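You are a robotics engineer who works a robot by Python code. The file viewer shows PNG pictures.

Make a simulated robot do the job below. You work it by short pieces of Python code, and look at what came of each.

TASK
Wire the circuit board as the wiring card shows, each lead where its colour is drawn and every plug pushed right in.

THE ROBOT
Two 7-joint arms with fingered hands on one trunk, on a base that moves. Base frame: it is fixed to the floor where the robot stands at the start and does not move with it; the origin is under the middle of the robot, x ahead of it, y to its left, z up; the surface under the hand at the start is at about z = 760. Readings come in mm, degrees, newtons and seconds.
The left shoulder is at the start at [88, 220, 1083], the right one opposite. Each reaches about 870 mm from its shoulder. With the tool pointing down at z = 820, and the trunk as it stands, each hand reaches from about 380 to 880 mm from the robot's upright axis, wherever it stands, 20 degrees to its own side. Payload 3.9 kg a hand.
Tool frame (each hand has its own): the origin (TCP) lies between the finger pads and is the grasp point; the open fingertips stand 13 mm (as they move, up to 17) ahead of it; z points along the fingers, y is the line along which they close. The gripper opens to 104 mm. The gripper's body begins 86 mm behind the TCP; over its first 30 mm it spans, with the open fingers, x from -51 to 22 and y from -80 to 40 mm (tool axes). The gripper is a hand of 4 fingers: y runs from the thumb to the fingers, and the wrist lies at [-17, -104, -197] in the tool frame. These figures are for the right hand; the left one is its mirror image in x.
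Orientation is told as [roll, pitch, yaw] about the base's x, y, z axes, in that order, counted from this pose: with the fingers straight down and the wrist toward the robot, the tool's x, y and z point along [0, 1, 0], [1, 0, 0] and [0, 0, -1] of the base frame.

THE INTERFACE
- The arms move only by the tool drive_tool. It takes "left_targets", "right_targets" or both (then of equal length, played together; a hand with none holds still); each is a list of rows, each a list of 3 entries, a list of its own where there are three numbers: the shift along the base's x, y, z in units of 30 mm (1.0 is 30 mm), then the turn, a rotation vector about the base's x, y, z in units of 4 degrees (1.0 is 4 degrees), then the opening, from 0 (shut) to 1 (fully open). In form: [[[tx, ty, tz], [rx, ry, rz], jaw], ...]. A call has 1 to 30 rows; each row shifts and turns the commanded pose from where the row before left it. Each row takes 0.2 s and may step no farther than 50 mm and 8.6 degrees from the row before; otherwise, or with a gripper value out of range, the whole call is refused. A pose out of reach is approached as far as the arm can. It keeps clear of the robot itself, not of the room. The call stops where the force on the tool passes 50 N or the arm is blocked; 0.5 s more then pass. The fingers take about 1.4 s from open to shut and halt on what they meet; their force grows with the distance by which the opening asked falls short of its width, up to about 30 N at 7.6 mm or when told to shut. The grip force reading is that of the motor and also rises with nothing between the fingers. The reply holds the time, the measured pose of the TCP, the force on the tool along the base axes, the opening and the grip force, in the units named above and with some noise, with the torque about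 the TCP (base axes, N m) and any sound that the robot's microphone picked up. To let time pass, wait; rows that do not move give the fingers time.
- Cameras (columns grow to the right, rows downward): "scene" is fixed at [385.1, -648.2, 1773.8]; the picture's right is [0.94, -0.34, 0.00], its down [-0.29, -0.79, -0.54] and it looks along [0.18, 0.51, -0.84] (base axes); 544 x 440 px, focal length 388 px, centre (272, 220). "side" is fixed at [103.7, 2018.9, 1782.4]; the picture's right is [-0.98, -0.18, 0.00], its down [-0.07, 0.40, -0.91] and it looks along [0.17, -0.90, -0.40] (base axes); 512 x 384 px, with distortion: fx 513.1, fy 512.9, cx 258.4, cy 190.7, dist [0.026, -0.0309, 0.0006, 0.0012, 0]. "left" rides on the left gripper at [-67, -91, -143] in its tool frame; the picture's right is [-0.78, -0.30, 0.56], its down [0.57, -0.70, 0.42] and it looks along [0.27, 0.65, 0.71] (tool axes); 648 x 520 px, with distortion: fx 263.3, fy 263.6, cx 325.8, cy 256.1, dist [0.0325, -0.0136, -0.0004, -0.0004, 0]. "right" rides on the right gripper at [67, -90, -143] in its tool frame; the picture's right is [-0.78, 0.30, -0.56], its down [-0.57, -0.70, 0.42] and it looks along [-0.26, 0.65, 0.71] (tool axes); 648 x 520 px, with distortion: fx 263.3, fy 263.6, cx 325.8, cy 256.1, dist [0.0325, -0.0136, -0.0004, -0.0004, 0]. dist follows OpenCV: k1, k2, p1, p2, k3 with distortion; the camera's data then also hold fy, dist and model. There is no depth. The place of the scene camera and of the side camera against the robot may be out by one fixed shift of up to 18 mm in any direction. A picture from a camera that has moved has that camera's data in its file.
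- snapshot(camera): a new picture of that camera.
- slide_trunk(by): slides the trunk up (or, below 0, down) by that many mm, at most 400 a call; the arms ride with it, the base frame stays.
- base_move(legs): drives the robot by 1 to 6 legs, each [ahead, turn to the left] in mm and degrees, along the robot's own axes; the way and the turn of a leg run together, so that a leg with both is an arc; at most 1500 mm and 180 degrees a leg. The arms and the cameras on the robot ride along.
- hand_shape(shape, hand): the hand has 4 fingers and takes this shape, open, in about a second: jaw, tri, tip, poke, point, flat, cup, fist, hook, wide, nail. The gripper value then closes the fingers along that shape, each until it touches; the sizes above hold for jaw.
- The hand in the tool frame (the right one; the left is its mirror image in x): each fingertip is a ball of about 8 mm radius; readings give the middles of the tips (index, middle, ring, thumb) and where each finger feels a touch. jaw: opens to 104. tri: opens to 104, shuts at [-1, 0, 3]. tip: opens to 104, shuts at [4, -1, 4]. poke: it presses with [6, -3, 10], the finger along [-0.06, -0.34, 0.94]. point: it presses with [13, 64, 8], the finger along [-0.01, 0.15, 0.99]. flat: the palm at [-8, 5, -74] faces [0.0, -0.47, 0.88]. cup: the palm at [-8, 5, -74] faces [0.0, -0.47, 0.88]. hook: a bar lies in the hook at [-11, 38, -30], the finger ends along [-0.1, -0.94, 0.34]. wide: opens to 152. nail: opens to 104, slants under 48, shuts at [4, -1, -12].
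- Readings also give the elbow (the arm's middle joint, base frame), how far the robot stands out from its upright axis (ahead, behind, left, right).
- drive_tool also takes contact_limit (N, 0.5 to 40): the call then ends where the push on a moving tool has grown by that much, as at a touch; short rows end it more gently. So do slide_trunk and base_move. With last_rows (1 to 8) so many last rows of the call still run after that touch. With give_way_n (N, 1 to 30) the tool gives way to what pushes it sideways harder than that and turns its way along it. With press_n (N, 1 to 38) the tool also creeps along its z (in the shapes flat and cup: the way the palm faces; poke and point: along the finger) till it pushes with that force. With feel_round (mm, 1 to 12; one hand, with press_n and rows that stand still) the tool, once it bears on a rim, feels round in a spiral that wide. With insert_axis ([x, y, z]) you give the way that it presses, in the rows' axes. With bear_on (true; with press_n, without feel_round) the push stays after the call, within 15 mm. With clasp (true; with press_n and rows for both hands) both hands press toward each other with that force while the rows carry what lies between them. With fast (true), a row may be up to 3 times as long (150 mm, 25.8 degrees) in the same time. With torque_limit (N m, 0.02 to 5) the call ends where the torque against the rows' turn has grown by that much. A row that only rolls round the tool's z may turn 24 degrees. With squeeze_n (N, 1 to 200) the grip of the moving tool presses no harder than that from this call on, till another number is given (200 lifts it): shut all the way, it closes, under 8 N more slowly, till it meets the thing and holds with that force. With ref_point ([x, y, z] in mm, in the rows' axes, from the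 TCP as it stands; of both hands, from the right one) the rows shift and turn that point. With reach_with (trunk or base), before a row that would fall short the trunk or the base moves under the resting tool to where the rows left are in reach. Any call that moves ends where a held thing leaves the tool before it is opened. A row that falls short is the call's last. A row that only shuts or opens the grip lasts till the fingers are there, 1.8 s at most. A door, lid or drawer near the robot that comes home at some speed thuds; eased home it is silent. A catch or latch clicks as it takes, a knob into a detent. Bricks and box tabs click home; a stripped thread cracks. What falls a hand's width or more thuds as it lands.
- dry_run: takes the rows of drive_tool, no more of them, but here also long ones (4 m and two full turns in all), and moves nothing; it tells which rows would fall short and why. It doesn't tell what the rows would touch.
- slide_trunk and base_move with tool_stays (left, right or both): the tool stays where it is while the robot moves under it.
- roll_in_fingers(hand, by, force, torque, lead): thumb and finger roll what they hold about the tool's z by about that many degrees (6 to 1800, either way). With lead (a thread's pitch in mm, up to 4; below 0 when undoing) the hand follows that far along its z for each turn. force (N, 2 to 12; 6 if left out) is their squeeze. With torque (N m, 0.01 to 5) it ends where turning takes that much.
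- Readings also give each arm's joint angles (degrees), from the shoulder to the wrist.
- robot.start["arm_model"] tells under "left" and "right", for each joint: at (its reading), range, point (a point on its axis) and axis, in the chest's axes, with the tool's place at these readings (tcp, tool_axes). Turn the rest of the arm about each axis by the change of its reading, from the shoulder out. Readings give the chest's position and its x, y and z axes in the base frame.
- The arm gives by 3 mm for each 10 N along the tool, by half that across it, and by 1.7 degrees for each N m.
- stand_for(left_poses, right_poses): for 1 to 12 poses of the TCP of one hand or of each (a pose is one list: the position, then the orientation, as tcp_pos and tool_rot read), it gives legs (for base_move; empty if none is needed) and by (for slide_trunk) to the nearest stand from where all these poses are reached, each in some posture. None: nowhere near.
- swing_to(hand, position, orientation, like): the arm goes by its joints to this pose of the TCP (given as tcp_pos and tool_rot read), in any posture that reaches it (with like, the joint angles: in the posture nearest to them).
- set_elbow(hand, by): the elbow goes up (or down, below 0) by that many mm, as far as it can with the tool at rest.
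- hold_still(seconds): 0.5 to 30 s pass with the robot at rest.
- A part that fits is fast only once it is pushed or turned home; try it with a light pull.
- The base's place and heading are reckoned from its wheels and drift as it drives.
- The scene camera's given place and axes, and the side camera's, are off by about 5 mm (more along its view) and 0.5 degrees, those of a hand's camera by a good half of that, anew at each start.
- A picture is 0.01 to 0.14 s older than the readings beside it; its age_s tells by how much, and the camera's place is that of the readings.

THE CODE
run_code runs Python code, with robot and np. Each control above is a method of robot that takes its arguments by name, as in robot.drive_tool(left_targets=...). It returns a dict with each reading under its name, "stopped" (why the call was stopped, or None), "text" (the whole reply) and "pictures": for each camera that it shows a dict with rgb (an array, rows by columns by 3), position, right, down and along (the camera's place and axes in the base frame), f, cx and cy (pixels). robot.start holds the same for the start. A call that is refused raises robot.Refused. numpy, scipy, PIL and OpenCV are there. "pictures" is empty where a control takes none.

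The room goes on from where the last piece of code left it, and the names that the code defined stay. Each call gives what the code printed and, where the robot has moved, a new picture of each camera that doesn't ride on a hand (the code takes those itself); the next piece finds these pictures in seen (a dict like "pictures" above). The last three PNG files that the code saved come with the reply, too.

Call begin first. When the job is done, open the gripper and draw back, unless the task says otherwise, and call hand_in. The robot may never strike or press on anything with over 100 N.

Request:
begin()

```text
The code runs in /workdir/runs/start0.
time_s: 0.0
left_tcp_pos: [567.1, 80.3, 1051.7]
left_tool_rot: [0.1, 0.1, 0.0]
left_ft_force: [-0.2, -0.7, 1.1]
left_moment: [0.0, -0.03, 0.01]
left_width: 103.8
left_finger_force: 0.0
left_shape: jaw
left_fingertips: [[-12.4, 58.5, 3.1], [11.0, 60.0, 4.5], [35.0, 60.8, 0.7], [0.3, -59.7, 1.2]]
left_joint angles: [62.7, 35.2, -29.0, 115.0, 44.1, -115.2, 58.0]
left_elbow: [349.8, 321.7, 1006.6]
right_tcp_pos: [500.9, -343.7, 1097.6]
right_tool_rot: [0.0, -0.2, -0.1]
right_ft_force: [-0.2, 0.8, -0.8]
right_moment: [-0.01, -0.01, 0.01]
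right_width: 103.7
right_finger_force: 0.0
right_shape: jaw
right_fingertips: [[11.7, 58.7, 3.4], [-10.7, 60.3, 3.6], [-35.0, 58.8, 0.0], [0.2, -60.3, 1.5]]
right_joint angles: [39.1, 120.3, -14.7, 123.2, 106.6, -64.8, 36.7]
right_elbow: [72.5, -475.4, 1220.0]
trunk travel left (down, up): [-525.0, 415.0]
robot x, y, heading: [0.9, 0.1, 0.1]
stands out: [645.0, 235.0, 397.0, 554.0]
chest position: [-0.7, -0.3, 1072.0]
chest axes: [[1.0, 0.0, -0.0002], [0.0, 1.0, 0.0001], [0.0002, -0.0001, 1.0]]
at 0 s; pictures: scene, side
```

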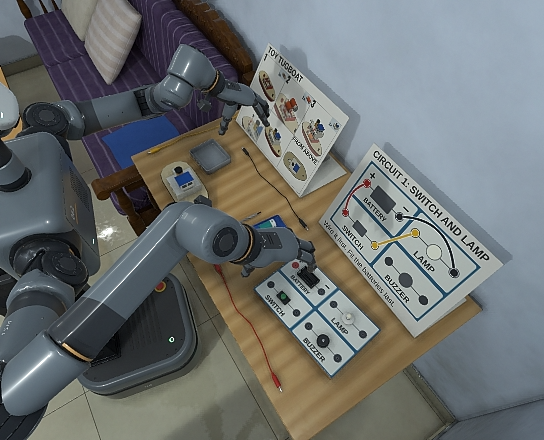

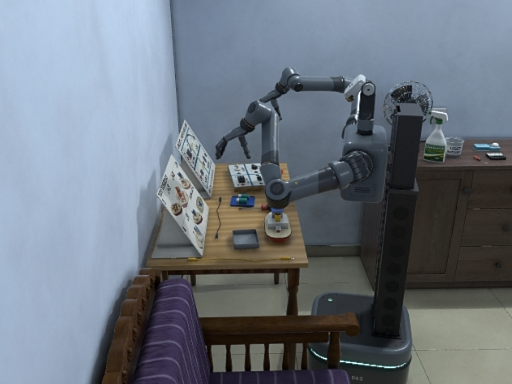

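```python
from PIL import Image
import cv2, os
def save(p,name,scale=1,box=None):
    im=p['rgb'] if isinstance(p,dict) else p
    im=Image.fromarray(np.asarray(im).astype(np.uint8))
    if box: im=im.crop(box)
    if scale!=1: im=im.resize((int(im.width*scale),int(im.height*scale)),Image.LANCZOS)
    im.save(name)
r=robot.snapshot(camera='right'); print(r.keys()); pr=r['pictures']['right']
l=robot.snapshot(camera='left'); pl=l['pictures']['left']
print({k:v for k,v in pr.items() if k!='rgb'})
print({k:v for k,v in pl.items() if k!='rgb'})
save(pr,'r.png',2); save(pl,'l.png',2)
print(robot.start.keys())
ps=robot.start['pictures']['scene']
save(ps,'s.png',3.5,(130,100,520,440))
print(robot.start['arm_model'])
```

```text
dict_keys(['stopped', 'text', 'taken', 'pictures'])
{'position': array([ 408.4, -276.7, 1241.1]), 'right': array([ 0.294 , -0.7772,  0.5563]), 'down': array([-0.7011, -0.571 , -0.4271]), 'along': array([ 0.6496, -0.2645, -0.7128]), 'f': 263.3, 'cx': 325.8, 'cy': 256.1, 'fy': 263.6, 'dist': array([ 0.0325, -0.0136, -0.0004, -0.0004,  0.    ]), 'model': 'radial', 'age_s': 0.097}
{'position': array([ 477. ,   12.3, 1194.6]), 'right': array([-0.2964, -0.7756, -0.5572]), 'down': array([-0.7008,  0.573 , -0.4248]), 'along': array([ 0.6488,  0.2647, -0.7134]), 'f': 263.3, 'cx': 325.8, 'cy': 256.1, 'fy': 263.6, 'dist': array([ 0.0325, -0.0136, -0.0004, -0.0004,  0.    ]), 'model': 'radial', 'age_s': 0.109}
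dict_keys(['stopped', 'text', 'time_s', 'left_tcp_pos', 'left_tool_rot', 'left_ft_force', 'left_moment', 'left_width', 'left_finger_force', 'left_shape', 'left_fingertips', 'left_joint angles', 'left_elbow', 'right_tcp_pos', 'right_tool_rot', 'right_ft_force', 'right_moment', 'right_width', 'right_finger_force', 'right_shape', 'right_fingertips', 'right_joint angles', 'right_elbow', 'trunk travel left (down, up)', 'robot x, y, heading', 'stands out', 'chest position', 'chest axes', 'pictures', 'arm_model'])
{'left': {'at': [62.73, 35.17, -28.97, 114.98, 44.13, -115.17, 58.04], 'range': [[-66.0, 170.0], [-23.0, 147.0], [-147.0, 147.0], [2.0, 144.0], [-164.0, 164.0], [-115.0, 115.0], [-172.0, 172.0]], 'point': [[69.8, 153.6, 0.1], [88.1, 219.9, 10.7], [161.4, 256.6, -17.5], [348.5, 323.0, -67.2], [391.8, 242.6, -0.6], [462.9, 97.2, 176.4], [496.0, 97.2, 132.5]], 'axis': [[0.0, -0.9554, -0.2954], [0.458, -0.2626, 0.8493], [-0.8455, -0.4237, 0.325], [0.0183, -0.6313, -0.7753], [-0.1267, 0.7677, -0.6281], [-0.6775, -0.5295, -0.5106], [-0.6019, 0.0001, 0.7986]], 'slides': [False, False, False, False, False, False, False], 'tcp': [567.4, 80.4, -20.1], 'tool_axes': [[-0.0001, 1.0, -0.0002], [1.0, 0.0001, 0.0001], [0.0001, -0.0002, -1.0]]}, 'right': {'at': [39.09, 120.32, -14.75, 123.23, 106.56, -64.76, 36.69], 'range': [[-66.0, 170.0], [-23.0, 147.0], [-147.0, 147.0], [2.0, 144.0], [-164.0, 164.0], [-115.0, 115.0], [-172.0, 172.0]], 'point': [[69.8, -153.4, 0.1], [82.8, -221.6, 4.5], [70.3, -297.8, 44.1], [68.4, -473.5, 148.8], [170.9, -435.6, 177.7], [394.1, -360.3, 222.5], [427.3, -360.4, 178.6]], 'axis': [[0.0, -0.9553, 0.2956], [-0.7761, -0.1864, -0.6024], [-0.1433, -0.8782, 0.4563], [-0.3963, 0.4734, 0.7866], [0.8371, 0.5383, 0.0978], [0.4744, -0.8033, 0.36], [0.6033, -0.0011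, -0.7975]], 'slides': [False, False, False, False, False, False, False], 'tcp': [499.0, -343.7, 26.2], 'tool_axes': [[0.0025, 1.0, 0.0005], [1.0, -0.0025, 0.0019], [0.0019, 0.0005, -1.0]]}}
at 0 s; pictures: r.png, l.png, s.png
```

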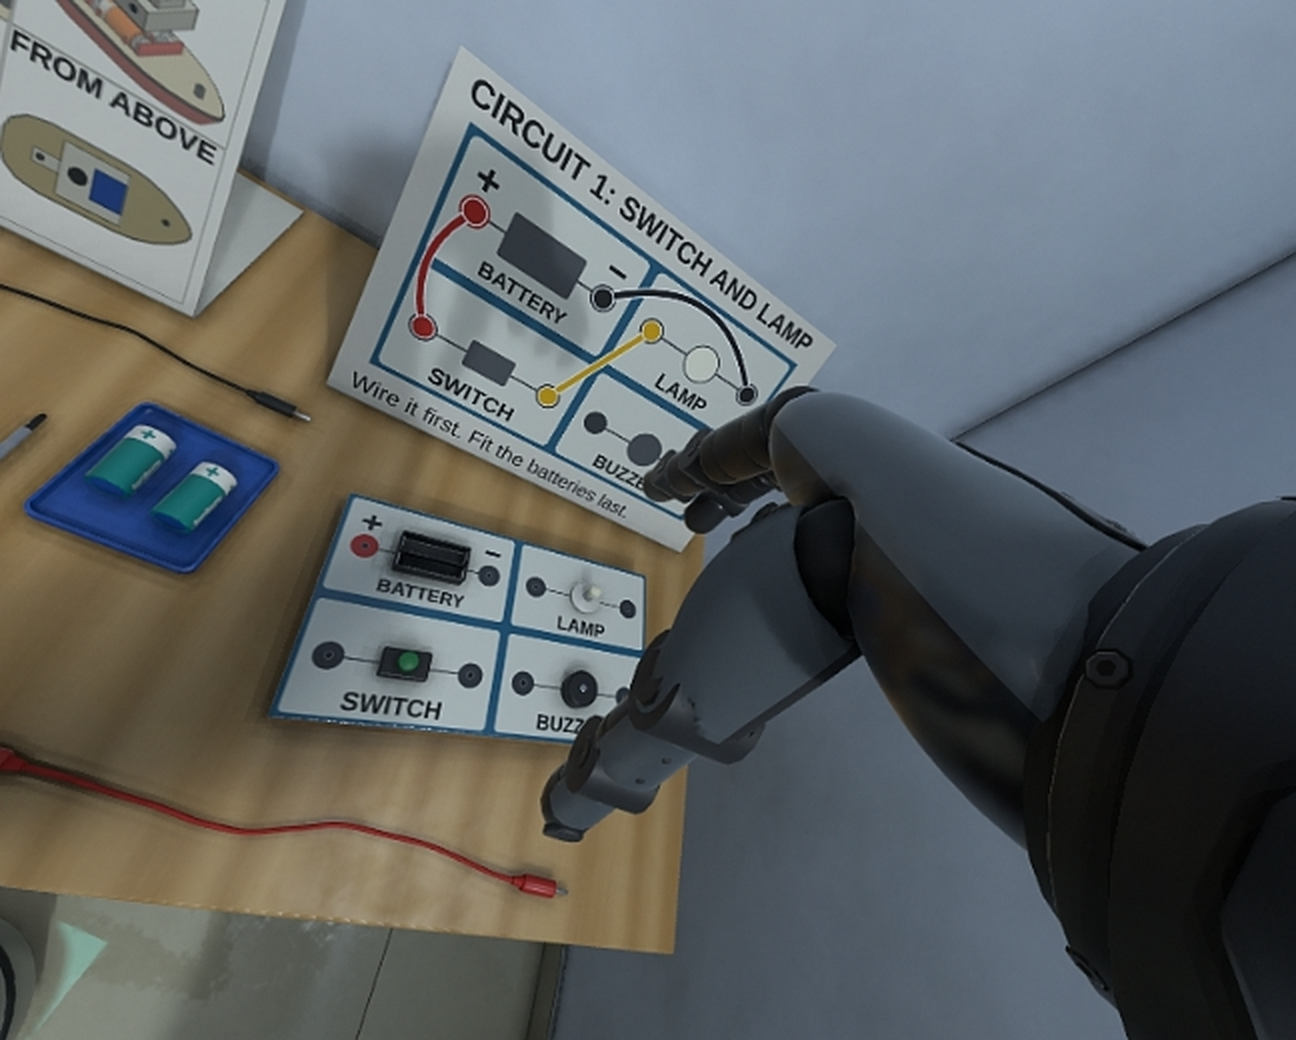

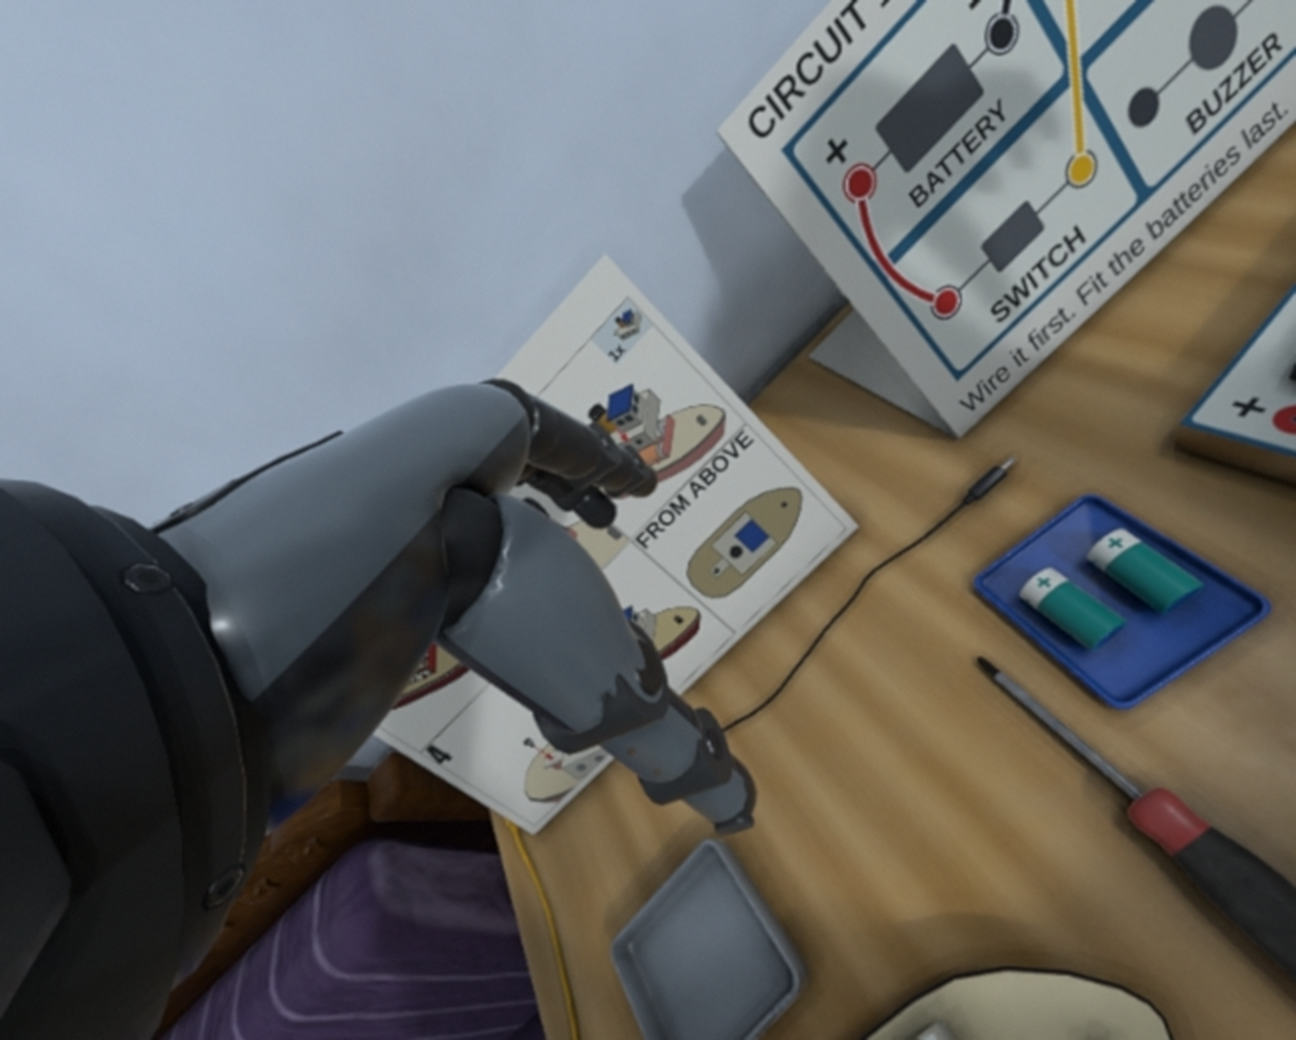

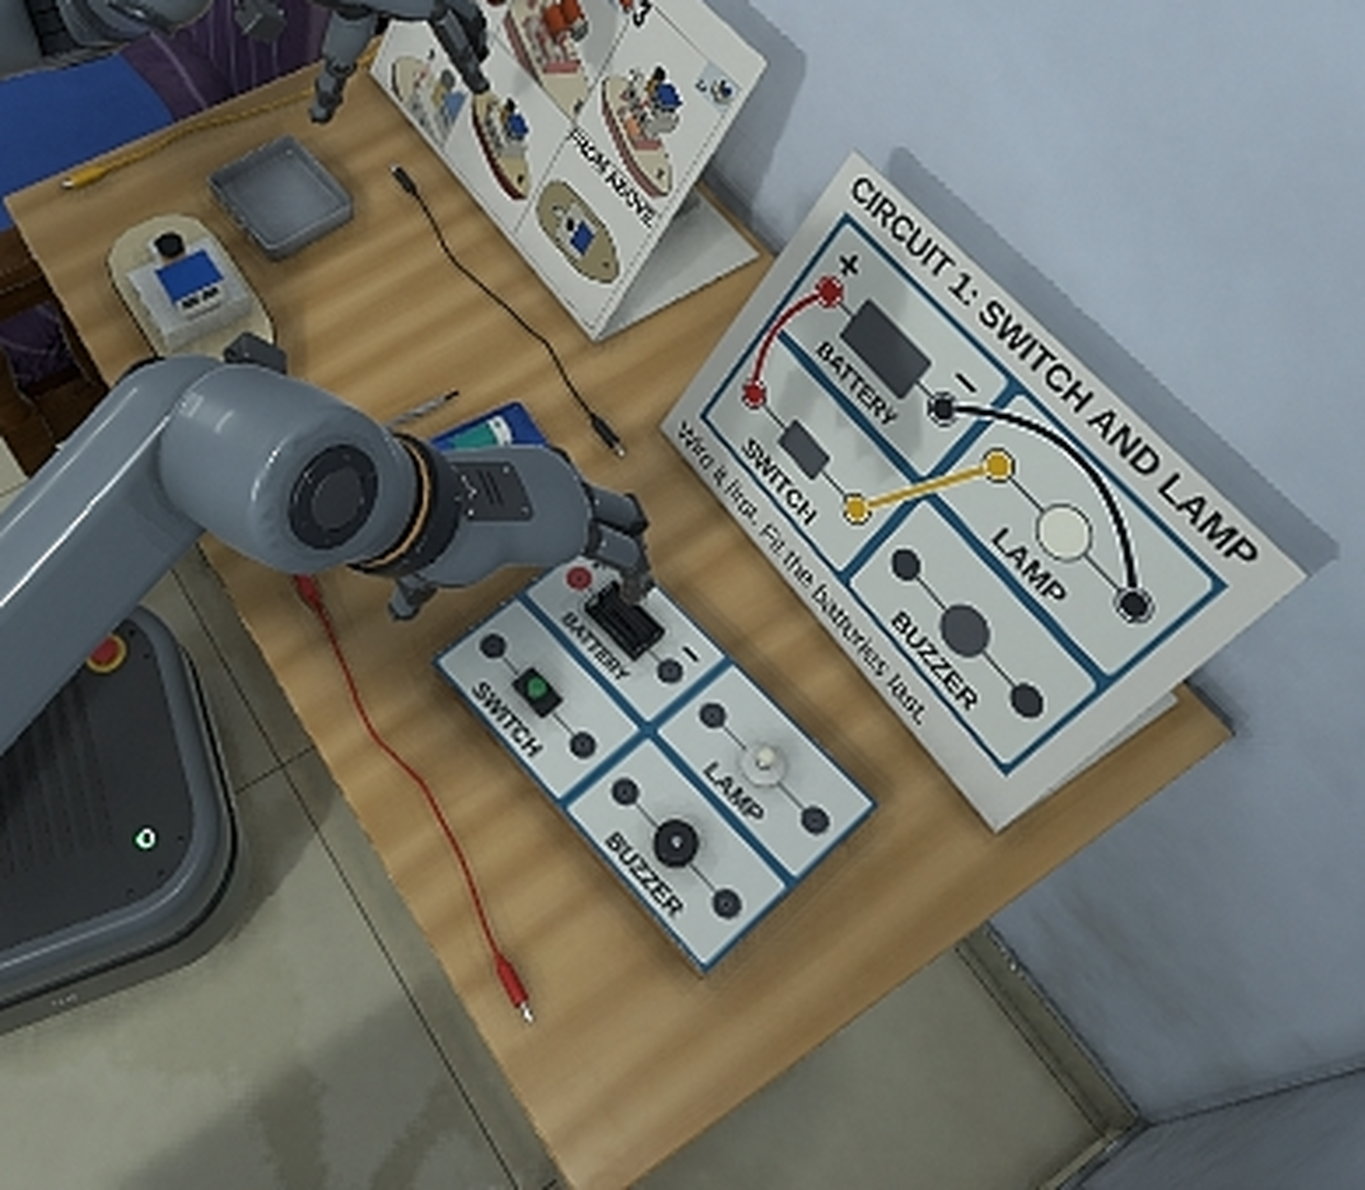

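```python
from scipy.spatial.transform import Rotation as Rot
np.set_printoptions(precision=1,suppress=True,linewidth=160)
def KD(p):
    K=np.array([[p['f'],0,p['cx']],[0,p.get('fy',p['f']),p['cy']],[0,0,1.]])
    D=np.array(p.get('dist',np.zeros(5)),float)
    return K,D
def CR(p): return np.array([p['right'],p['down'],p['along']],float).T
def ray(p,u,v):
    K,D=KD(p)
    xy=cv2.undistortPointsIter(np.array([[[u,v]]],float),K,D,None,None,(3,50,1e-9))[0,0]
    d=CR(p)@np.array([xy[0],xy[1],1.]); return np.array(p['position'],float),d/np.linalg.norm(d)
def onz(p,u,v,z):
    o,d=ray(p,u,v); return o+d*(z-o[2])/d[2]
def proj(p,X):
    K,D=KD(p); X=np.atleast_2d(np.array(X,float))
    Xc=(X-np.array(p['position']))@CR(p)
    return cv2.projectPoints(Xc,np.zeros(3),np.zeros(3),K,D)[0][:,0]
def tri(obs):
    A=np.zeros((3,3));b=np.zeros(3);rs=[ray(*o) for o in obs]
    for o,d in rs:
        M=np.eye(3)-np.outer(d,d);A+=M;b+=M@o
    X=np.linalg.solve(A,b)
    return X,[round(float(np.linalg.norm(np.cross(X-o,d))),1) for o,d in rs]
def S(u,v): return (130+(u+.5)/3.5-.5,100+(v+.5)/3.5-.5)
def H(u,v): return ((u+.5)/2-.5,(v+.5)/2-.5)
pts={'bat+':((579,578),(364,545)),'bat-':((670,671),(489,575)),'swL':((492,645),(328,655)),'swR':((582,744),(470,675)),'lampL':((712,715),(536,586)),'lampR':((815,820),(628,608)),'buzL':((624,790),(522,683)),
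'redtip':((529,1019),(566,890)),'blktip':((622,455),(310,418)),'cardBL':((661,428),(328,383)),'cardTL':((855,150),(461,46)),'cardTR':((1307,573),(836,345)),'cardBR':((995,832),(682,552))}
for k,(a,b) in pts.items():
    print(k,*tri([(ps,*S(*a)),(pr,*H(*b))]))
for k,a in {'tblFL':(5,200),'tblBR':(1232,735),'tblF':(590,1189),'yel1tip':(63,185),'yel1back':(110,170),'blk2tip':(392,168),'blk2back':(415,195),'red2':(303,580),'red2back':(318,607),'redback':(500,958),'blkback':(595,415),'tugBR':(598,338),'tugBL':(370,70)}.items():
    print(k,onz(ps,*S(*a),762))
save(robot.start['pictures']['side'],'side.png',5,(130,110,330,290))
```

```text
bat+ [ 603.6 -221.8  800.7] [6.0, 6.0]
bat- [ 639.8 -317.6  799.2] [6.2, 6.2]
swL [ 517.9 -254.8  812.3] [5.1, 5.1]
swR [ 554.7 -348.2  804.4] [5.3, 5.3]
lampL [ 655.6 -360.   798.7] [5.9, 5.9]
lampR [ 692.7 -456.3  796.2] [5.9, 5.9]
buzL [ 570.7 -389.9  802.1] [5.6, 5.6]
redtip [ 456.2 -505.1  776.4] [2.9, 2.9]
blktip [ 691.1 -112.4  769.1] [5.9, 5.9]
cardBL [735.6 -96.6 764.9] [6.2, 6.2]
cardTL [ 886.   -60.8 1021.3] [6.7, 6.7]
cardTR [ 969.6 -473.  1025.6] [8.9, 8.9]
cardBR [ 819.7 -505.4  772.5] [7.0, 7.0]
tblFL [235.8 379.3 762. ]
tblBR [1042.3 -497.1  762. ]
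tblF [ 461.5 -612.2  762. ]
yel1tip [293.5 379.7 762. ]
yel1back [341.6 383.9 762. ]
blk2tip [610.  289.8 762. ]
blk2back [620.6 247.3 762. ]
red2 [ 402.8 -125.   762. ]
red2back [ 407.8 -152.7  762. ]
redback [ 455.  -458.5  762. ]
blkback [690.7 -56.1 762. ]
tugBR [725.3  21.8 762. ]
tugBL [630.3 432.9 762. ]
at 0 s; pictures: side.png
```

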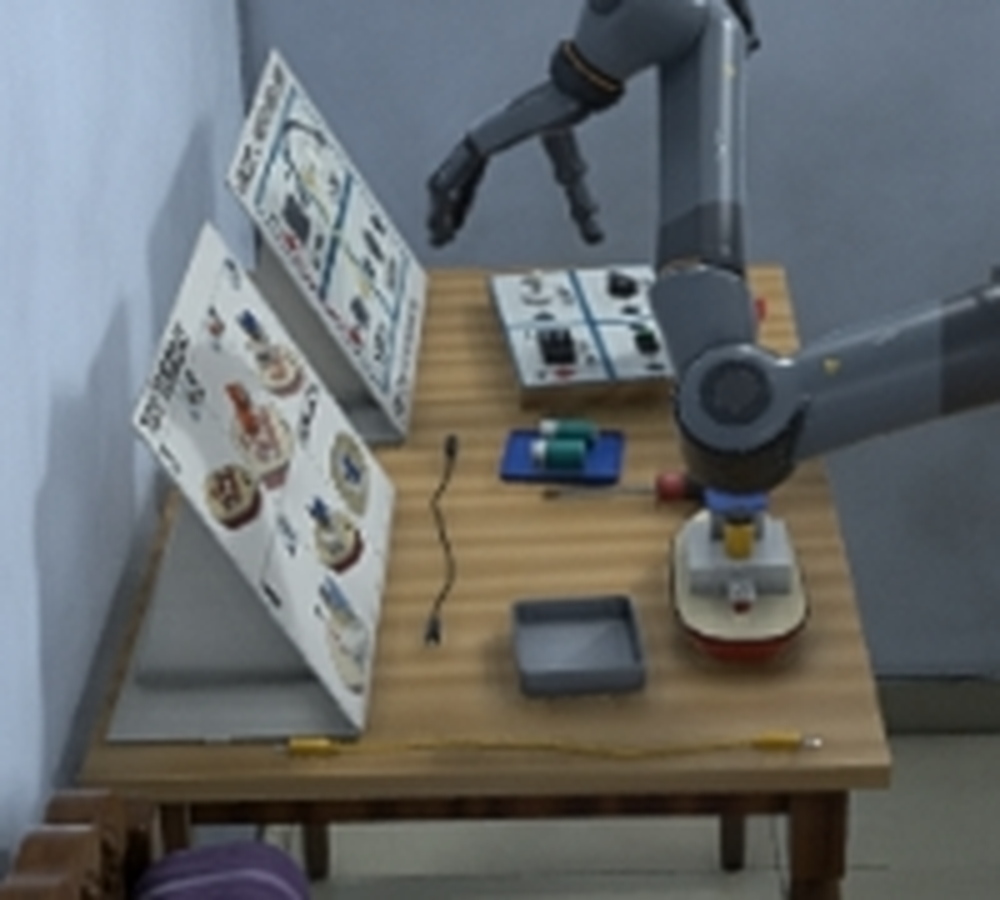

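```python
R0=np.array([[0,1,0],[1,0,0],[0,0,-1.]]).T
def rpy2R(rpy): return Rot.from_euler('xyz',rpy,degrees=True).as_matrix()@R0
def R2rpy(R): return Rot.from_matrix(R@R0.T).as_euler('xyz',degrees=True)
ST={k:v for k,v in robot.start.items()}
JAW={'left':1.0,'right':1.0}
def upd(r):
    for k,v in r.items():
        if k not in('pictures',): ST[k]=v
    return r
def pose(h): return np.array(ST[h+'_tcp_pos'],float),rpy2R(ST[h+'_tool_rot'])
def show(h):
    print(h,'stop:',ST.get('stopped'),'| pos',ST[h+'_tcp_pos'],'rot',ST[h+'_tool_rot'],'F',ST[h+'_ft_force'],'M',ST[h+'_moment'],'w',ST[h+'_width'],'gf',ST[h+'_finger_force'],'\n   q',ST[h+'_joint angles'],'elb',ST[h+'_elbow'],'t',ST['time_s'])
def mkrows(p0,Ra,p1,Rb,jaw,step=30,ang=6,nmin=1):
    d=np.array(p1,float)-p0; rv=Rot.from_matrix(Rb@Ra.T).as_rotvec(degrees=True)
    n=int(max(nmin,np.ceil(np.linalg.norm(d)/step),np.ceil(np.linalg.norm(rv)/ang)))
    return [[list(map(float,d/n/30)),list(map(float,rv/n/4)),float(jaw)] for _ in range(n)]
def drive(h,rows,**kw):
    r=None
    for i in range(0,len(rows),30):
        r=upd(robot.drive_tool(**{h+'_targets':rows[i:i+30]},**kw))
        JAW[h]=rows[i:i+30][-1][2]
        if r['stopped']: print('STOPPED:',r['stopped']);break
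    return r
def goto(h,p=None,R=None,jaw=None,step=30,ang=6,**kw):
    p0,Ra=pose(h)
    if p is None:p=p0
    if R is None:R=Ra
    if jaw is None:jaw=JAW[h]
    return drive(h,mkrows(p0,Ra,p,R,jaw,step,ang),**kw)
def rel(h,d,jaw=None,step=30,**kw):
    p0,Ra=pose(h)
    return goto(h,p0+np.array(d,float),Ra,jaw,step,**kw)
def still(h,jaw=None,n=1,**kw):
    if jaw is None:jaw=JAW[h]
    return drive(h,[[[0,0,0],[0,0,0],float(jaw)]]*n,**kw)
SN=[]
def snap(h):
    p=robot.snapshot(camera=h)['pictures'][h]
    if h in('left','right'):
        p['tcp'],p['R']=pose(h)
    p['cam']=h;p['id']=len(SN);SN.append(p);return p
def dry(h,path):
    p0,Ra=pose(h);rows=[]
    for p,R in path:
        rows+=mkrows(p0,Ra,p,R,JAW[h],step=1000,ang=90);p0,Ra=np.array(p,float),R
    return robot.dry_run(**{h+'_targets':rows})
r=upd(robot.hand_shape(shape='tip',hand='right'));print(r['text'])
r=still('right',0.1);print(r['right_fingertips'],r['right_width'])
p=snap('right');save(p,'r.png',2)
r=upd(robot.hand_shape(shape='nail',hand='right'));print(r['right_fingertips'])
r=still('right',0.1);print(r['right_fingertips'],r['right_width'])
p=snap('right');save(p,'r2.png',2)
r=upd(robot.hand_shape(shape='tri',hand='right'));print(r['right_fingertips'])
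r=still('right',0.1);print(r['right_fingertips'],r['right_width'])
p=snap('right');save(p,'r3.png',2)
```

```text
time_s: 0.9
left_tcp_pos: [567.0, 80.3, 1051.7]
left_tool_rot: [0.1, 0.1, 0.0]
left_ft_force: [-0.1, 0.8, -0.3]
left_moment: [0.02, 0.0, -0.01]
left_width: 103.8
left_finger_force: 0.0
left_shape: jaw
left_fingertips: [[-12.4, 58.5, 3.1], [11.0, 60.0, 4.5], [35.0, 60.8, 0.7], [0.3, -59.7, 1.2]]
left_joint angles: [62.7, 35.2, -29.0, 115.0, 44.1, -115.2, 58.0]
left_elbow: [349.8, 321.7, 1006.6]
right_tcp_pos: [500.8, -343.8, 1097.7]
right_tool_rot: [0.0, -0.2, -0.2]
right_ft_force: [-0.3, -0.6, 0.0]
right_moment: [-0.01, 0.0, 0.05]
right_width: 98.0
right_finger_force: 0.0
right_shape: tip
right_fingertips: [[12.0, 58.4, 3.6], [-10.8, -2.9, -40.4], [-30.2, -6.3, -50.7], [0.2, -60.3, 1.5]]
right_joint angles: [39.1, 120.3, -14.8, 123.2, 106.6, -64.7, 36.7]
right_elbow: [67.1, -473.7, 1221.7]
trunk travel left (down, up): [-525.0, 415.0]
robot x, y, heading: [0.9, 0.1, 0.1]
stands out: [645.0, 235.0, 397.0, 554.0]
chest position: [-0.8, -0.3, 1072.0]
chest axes: [[1.0, 0.0, -0.0001], [0.0, 1.0, 0.0001], [0.0001, -0.0001, 1.0]]
[[6.5, 3.6, 1.2], [-11.2, -3.0, -48.8], [-29.7, -7.1, -55.6], [0.1, -8.1, 0.0]] 10.8
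[[11.5, 56.5, 4.3], [-10.8, -3.1, -45.9], [-30.0, -7.1, -53.6], [0.1, -58.3, 1.9]]
[[7.8, 12.4, -11.6], [-10.8, -3.1, -45.9], [-30.0, -7.1, -53.6], [1.1, -14.7, -13.1]] 10.8
[[11.5, 58.1, 2.7], [-11.4, 55.5, 4.8], [-30.0, -7.1, -53.6], [-0.4, -58.2, 1.8]]
[[7.6, 12.7, 3.7], [-10.8, 13.2, 3.9], [-30.0, -7.1, -53.6], [-0.1, -13.8, 3.4]] 8.7
at 10 s; pictures: scene, side, r.png, r2.png, r3.png
```

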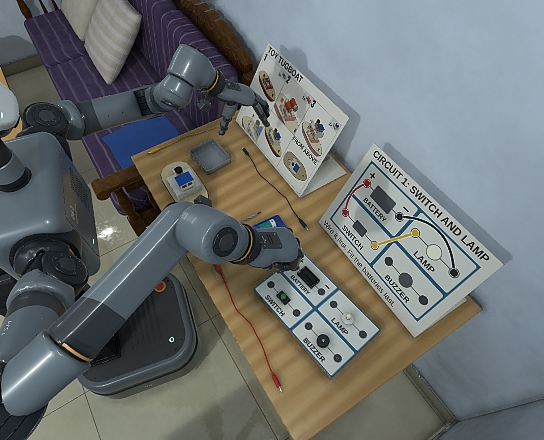

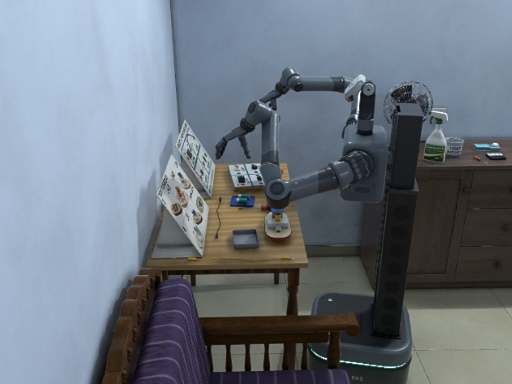

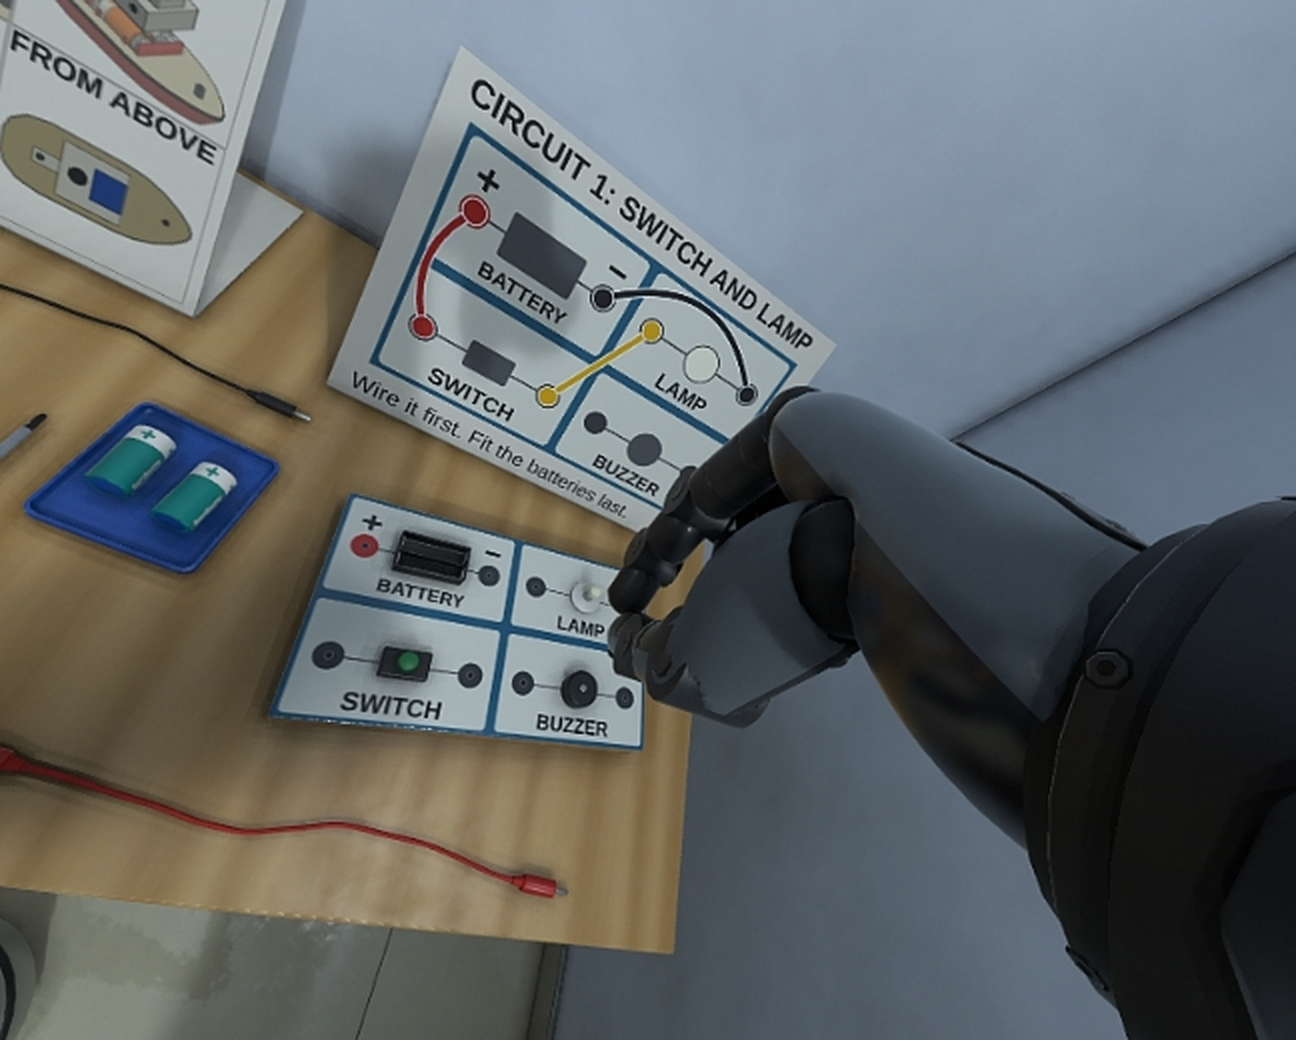

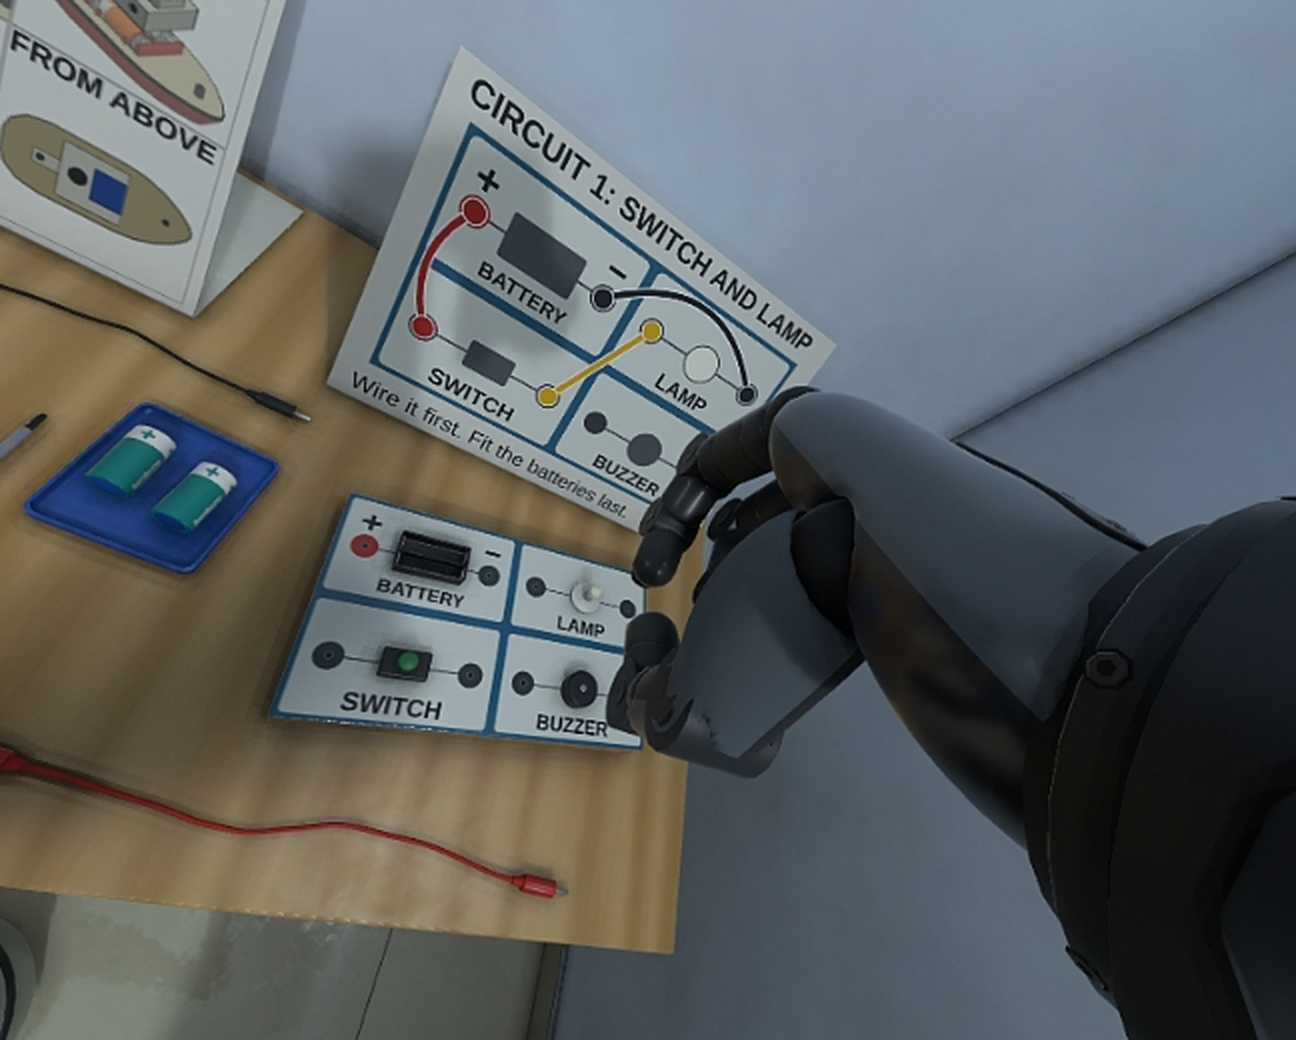

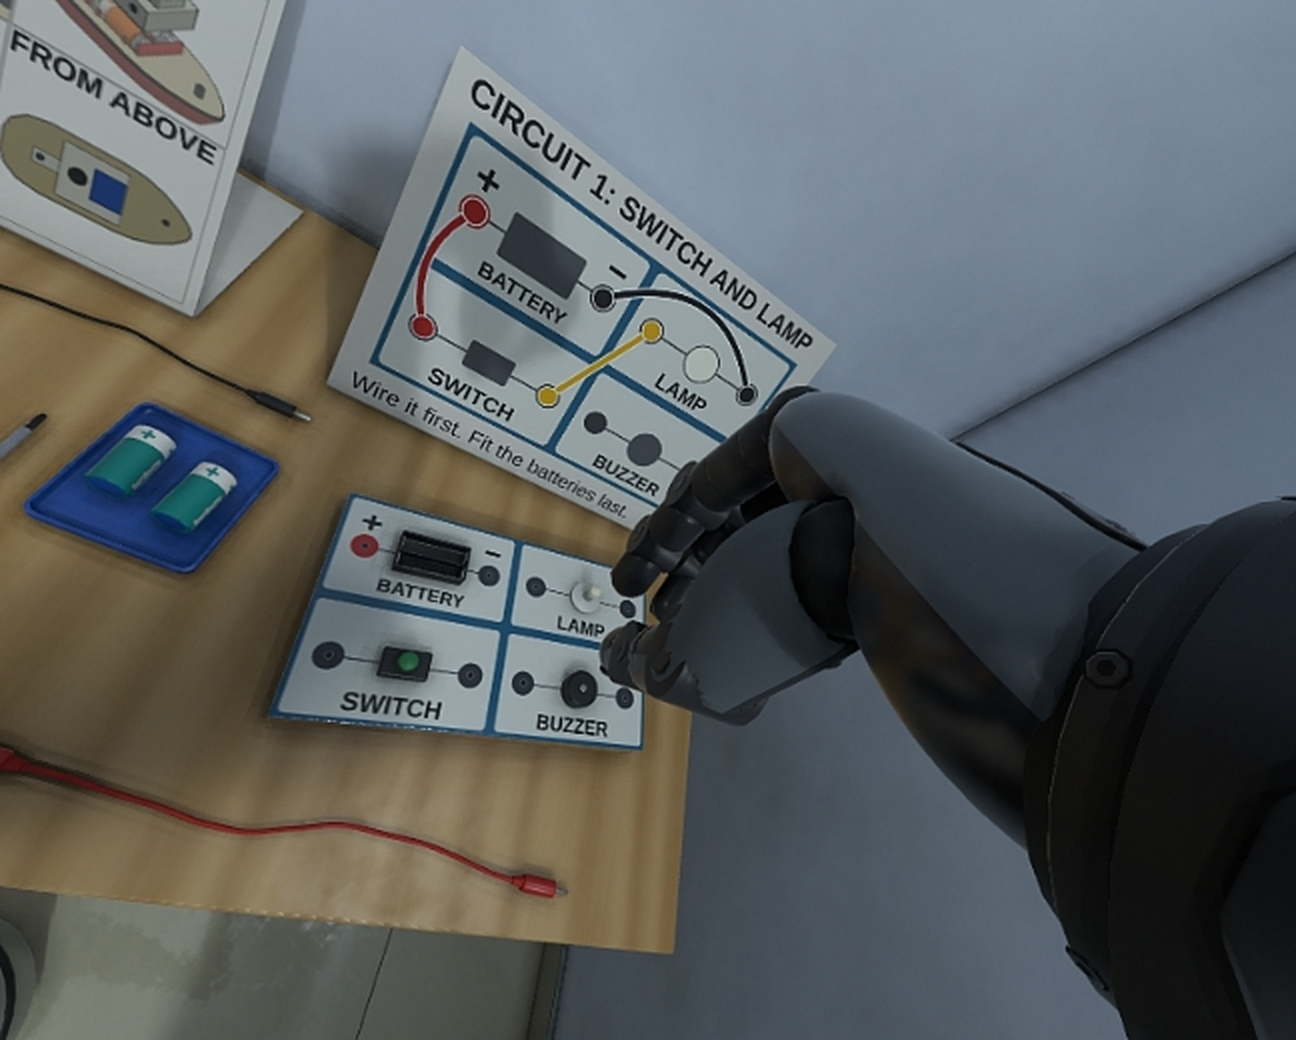

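```python
r=upd(robot.hand_shape(shape='tip',hand='right'))
for j in (0.4,0.3,0.2,0.1,0.0,0.3):
    r=still('right',j,n=3);print(j,r['right_fingertips'][0],r['right_fingertips'][3],r['right_width'],r['right_finger_force'])
views=[([500,-400,930],[0,0,0]),([520,-330,930],[0,15,-25]),([560,-430,930],[20,15,20])]
print(dry('right',[(p,rpy2R(o)) for p,o in views])['text'])
```

```text
0.4 [9.2, 27.0, 4.0] [0.2, -29.5, 3.1] 39.4 0.1
0.3 [8.9, 22.1, 4.1] [-0.5, -24.1, 2.1] 29.8 0.0
0.2 [8.3, 15.6, 4.7] [0.1, -15.7, 2.3] 18.0 0.1
0.1 [8.2, 11.0, 3.5] [0.0, -11.3, 2.5] 7.7 0.1
0.0 [5.9, -12.4, -4.4] [-4.6, 6.5, -3.3] 0.3 30.2
0.3 [8.8, 23.0, 4.3] [0.2, -23.8, 3.2] 31.7 0.2
every row is in reach
right fingertips at the last pose, as now bent (base frame): [[576.0, -413.0, 924.0], [574.0, -452.0, 969.0], [578.0, -473.0, 972.0], [535.0, -437.0, 934.0]]
at 20 s; pictures: scene, side
```

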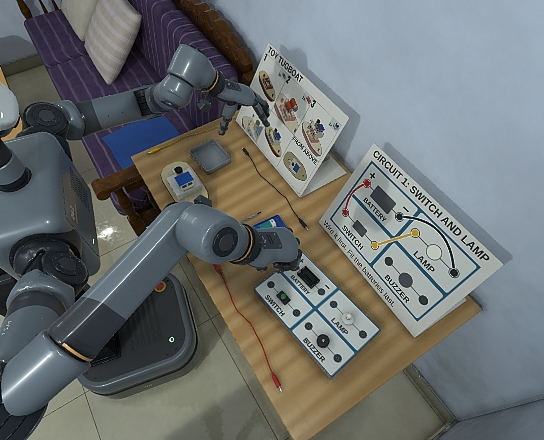

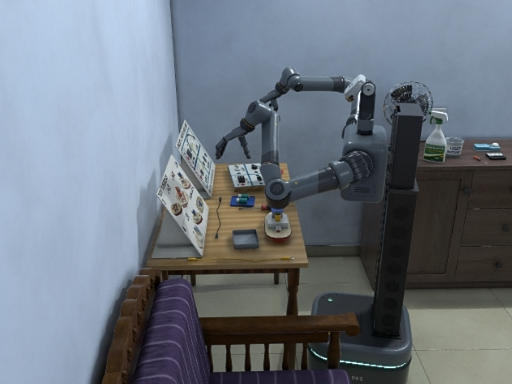

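```python
V=[]
for i,(p,o) in enumerate(views):
    goto('right',p,rpy2R(o));still('right');show('right')
    V.append(snap('right'));save(V[-1],f'v{i}.png',2)
```

```text
right stop: None | pos [496.4, -400.0, 931.5] rot [0.1, 0.1, -0.1] F [0.0, 0.4, -0.5] M [0.01, 0.02, 0.0] w 31.7 gf 0.1 
   q [29.9, 127.0, -39.4, 130.9, 90.1, -33.2, 39.3] elb [61.6, -464.5, 1234.6] t 21.7
right stop: None | pos [520.7, -330.6, 929.3] rot [0.1, 15.2, -24.9] F [0.7, 0.4, -0.6] M [0.0, 0.0, -0.03] w 31.7 gf 0.1 
   q [39.3, 89.7, -30.3, 123.0, 76.3, -86.1, 69.3] elb [167.0, -501.5, 1095.1] t 23.5
right stop: None | pos [561.9, -429.3, 929.6] rot [19.9, 14.8, 20.1] F [-0.1, 0.7, -0.2] M [-0.03, -0.01, 0.02] w 31.7 gf 0.0 
   q [39.4, 81.1, -22.4, 83.7, 105.0, -84.2, -0.8] elb [195.2, -491.6, 1067.1] t 26.0
at 26 s; pictures: scene, side, v0.png, v1.png, v2.png
```

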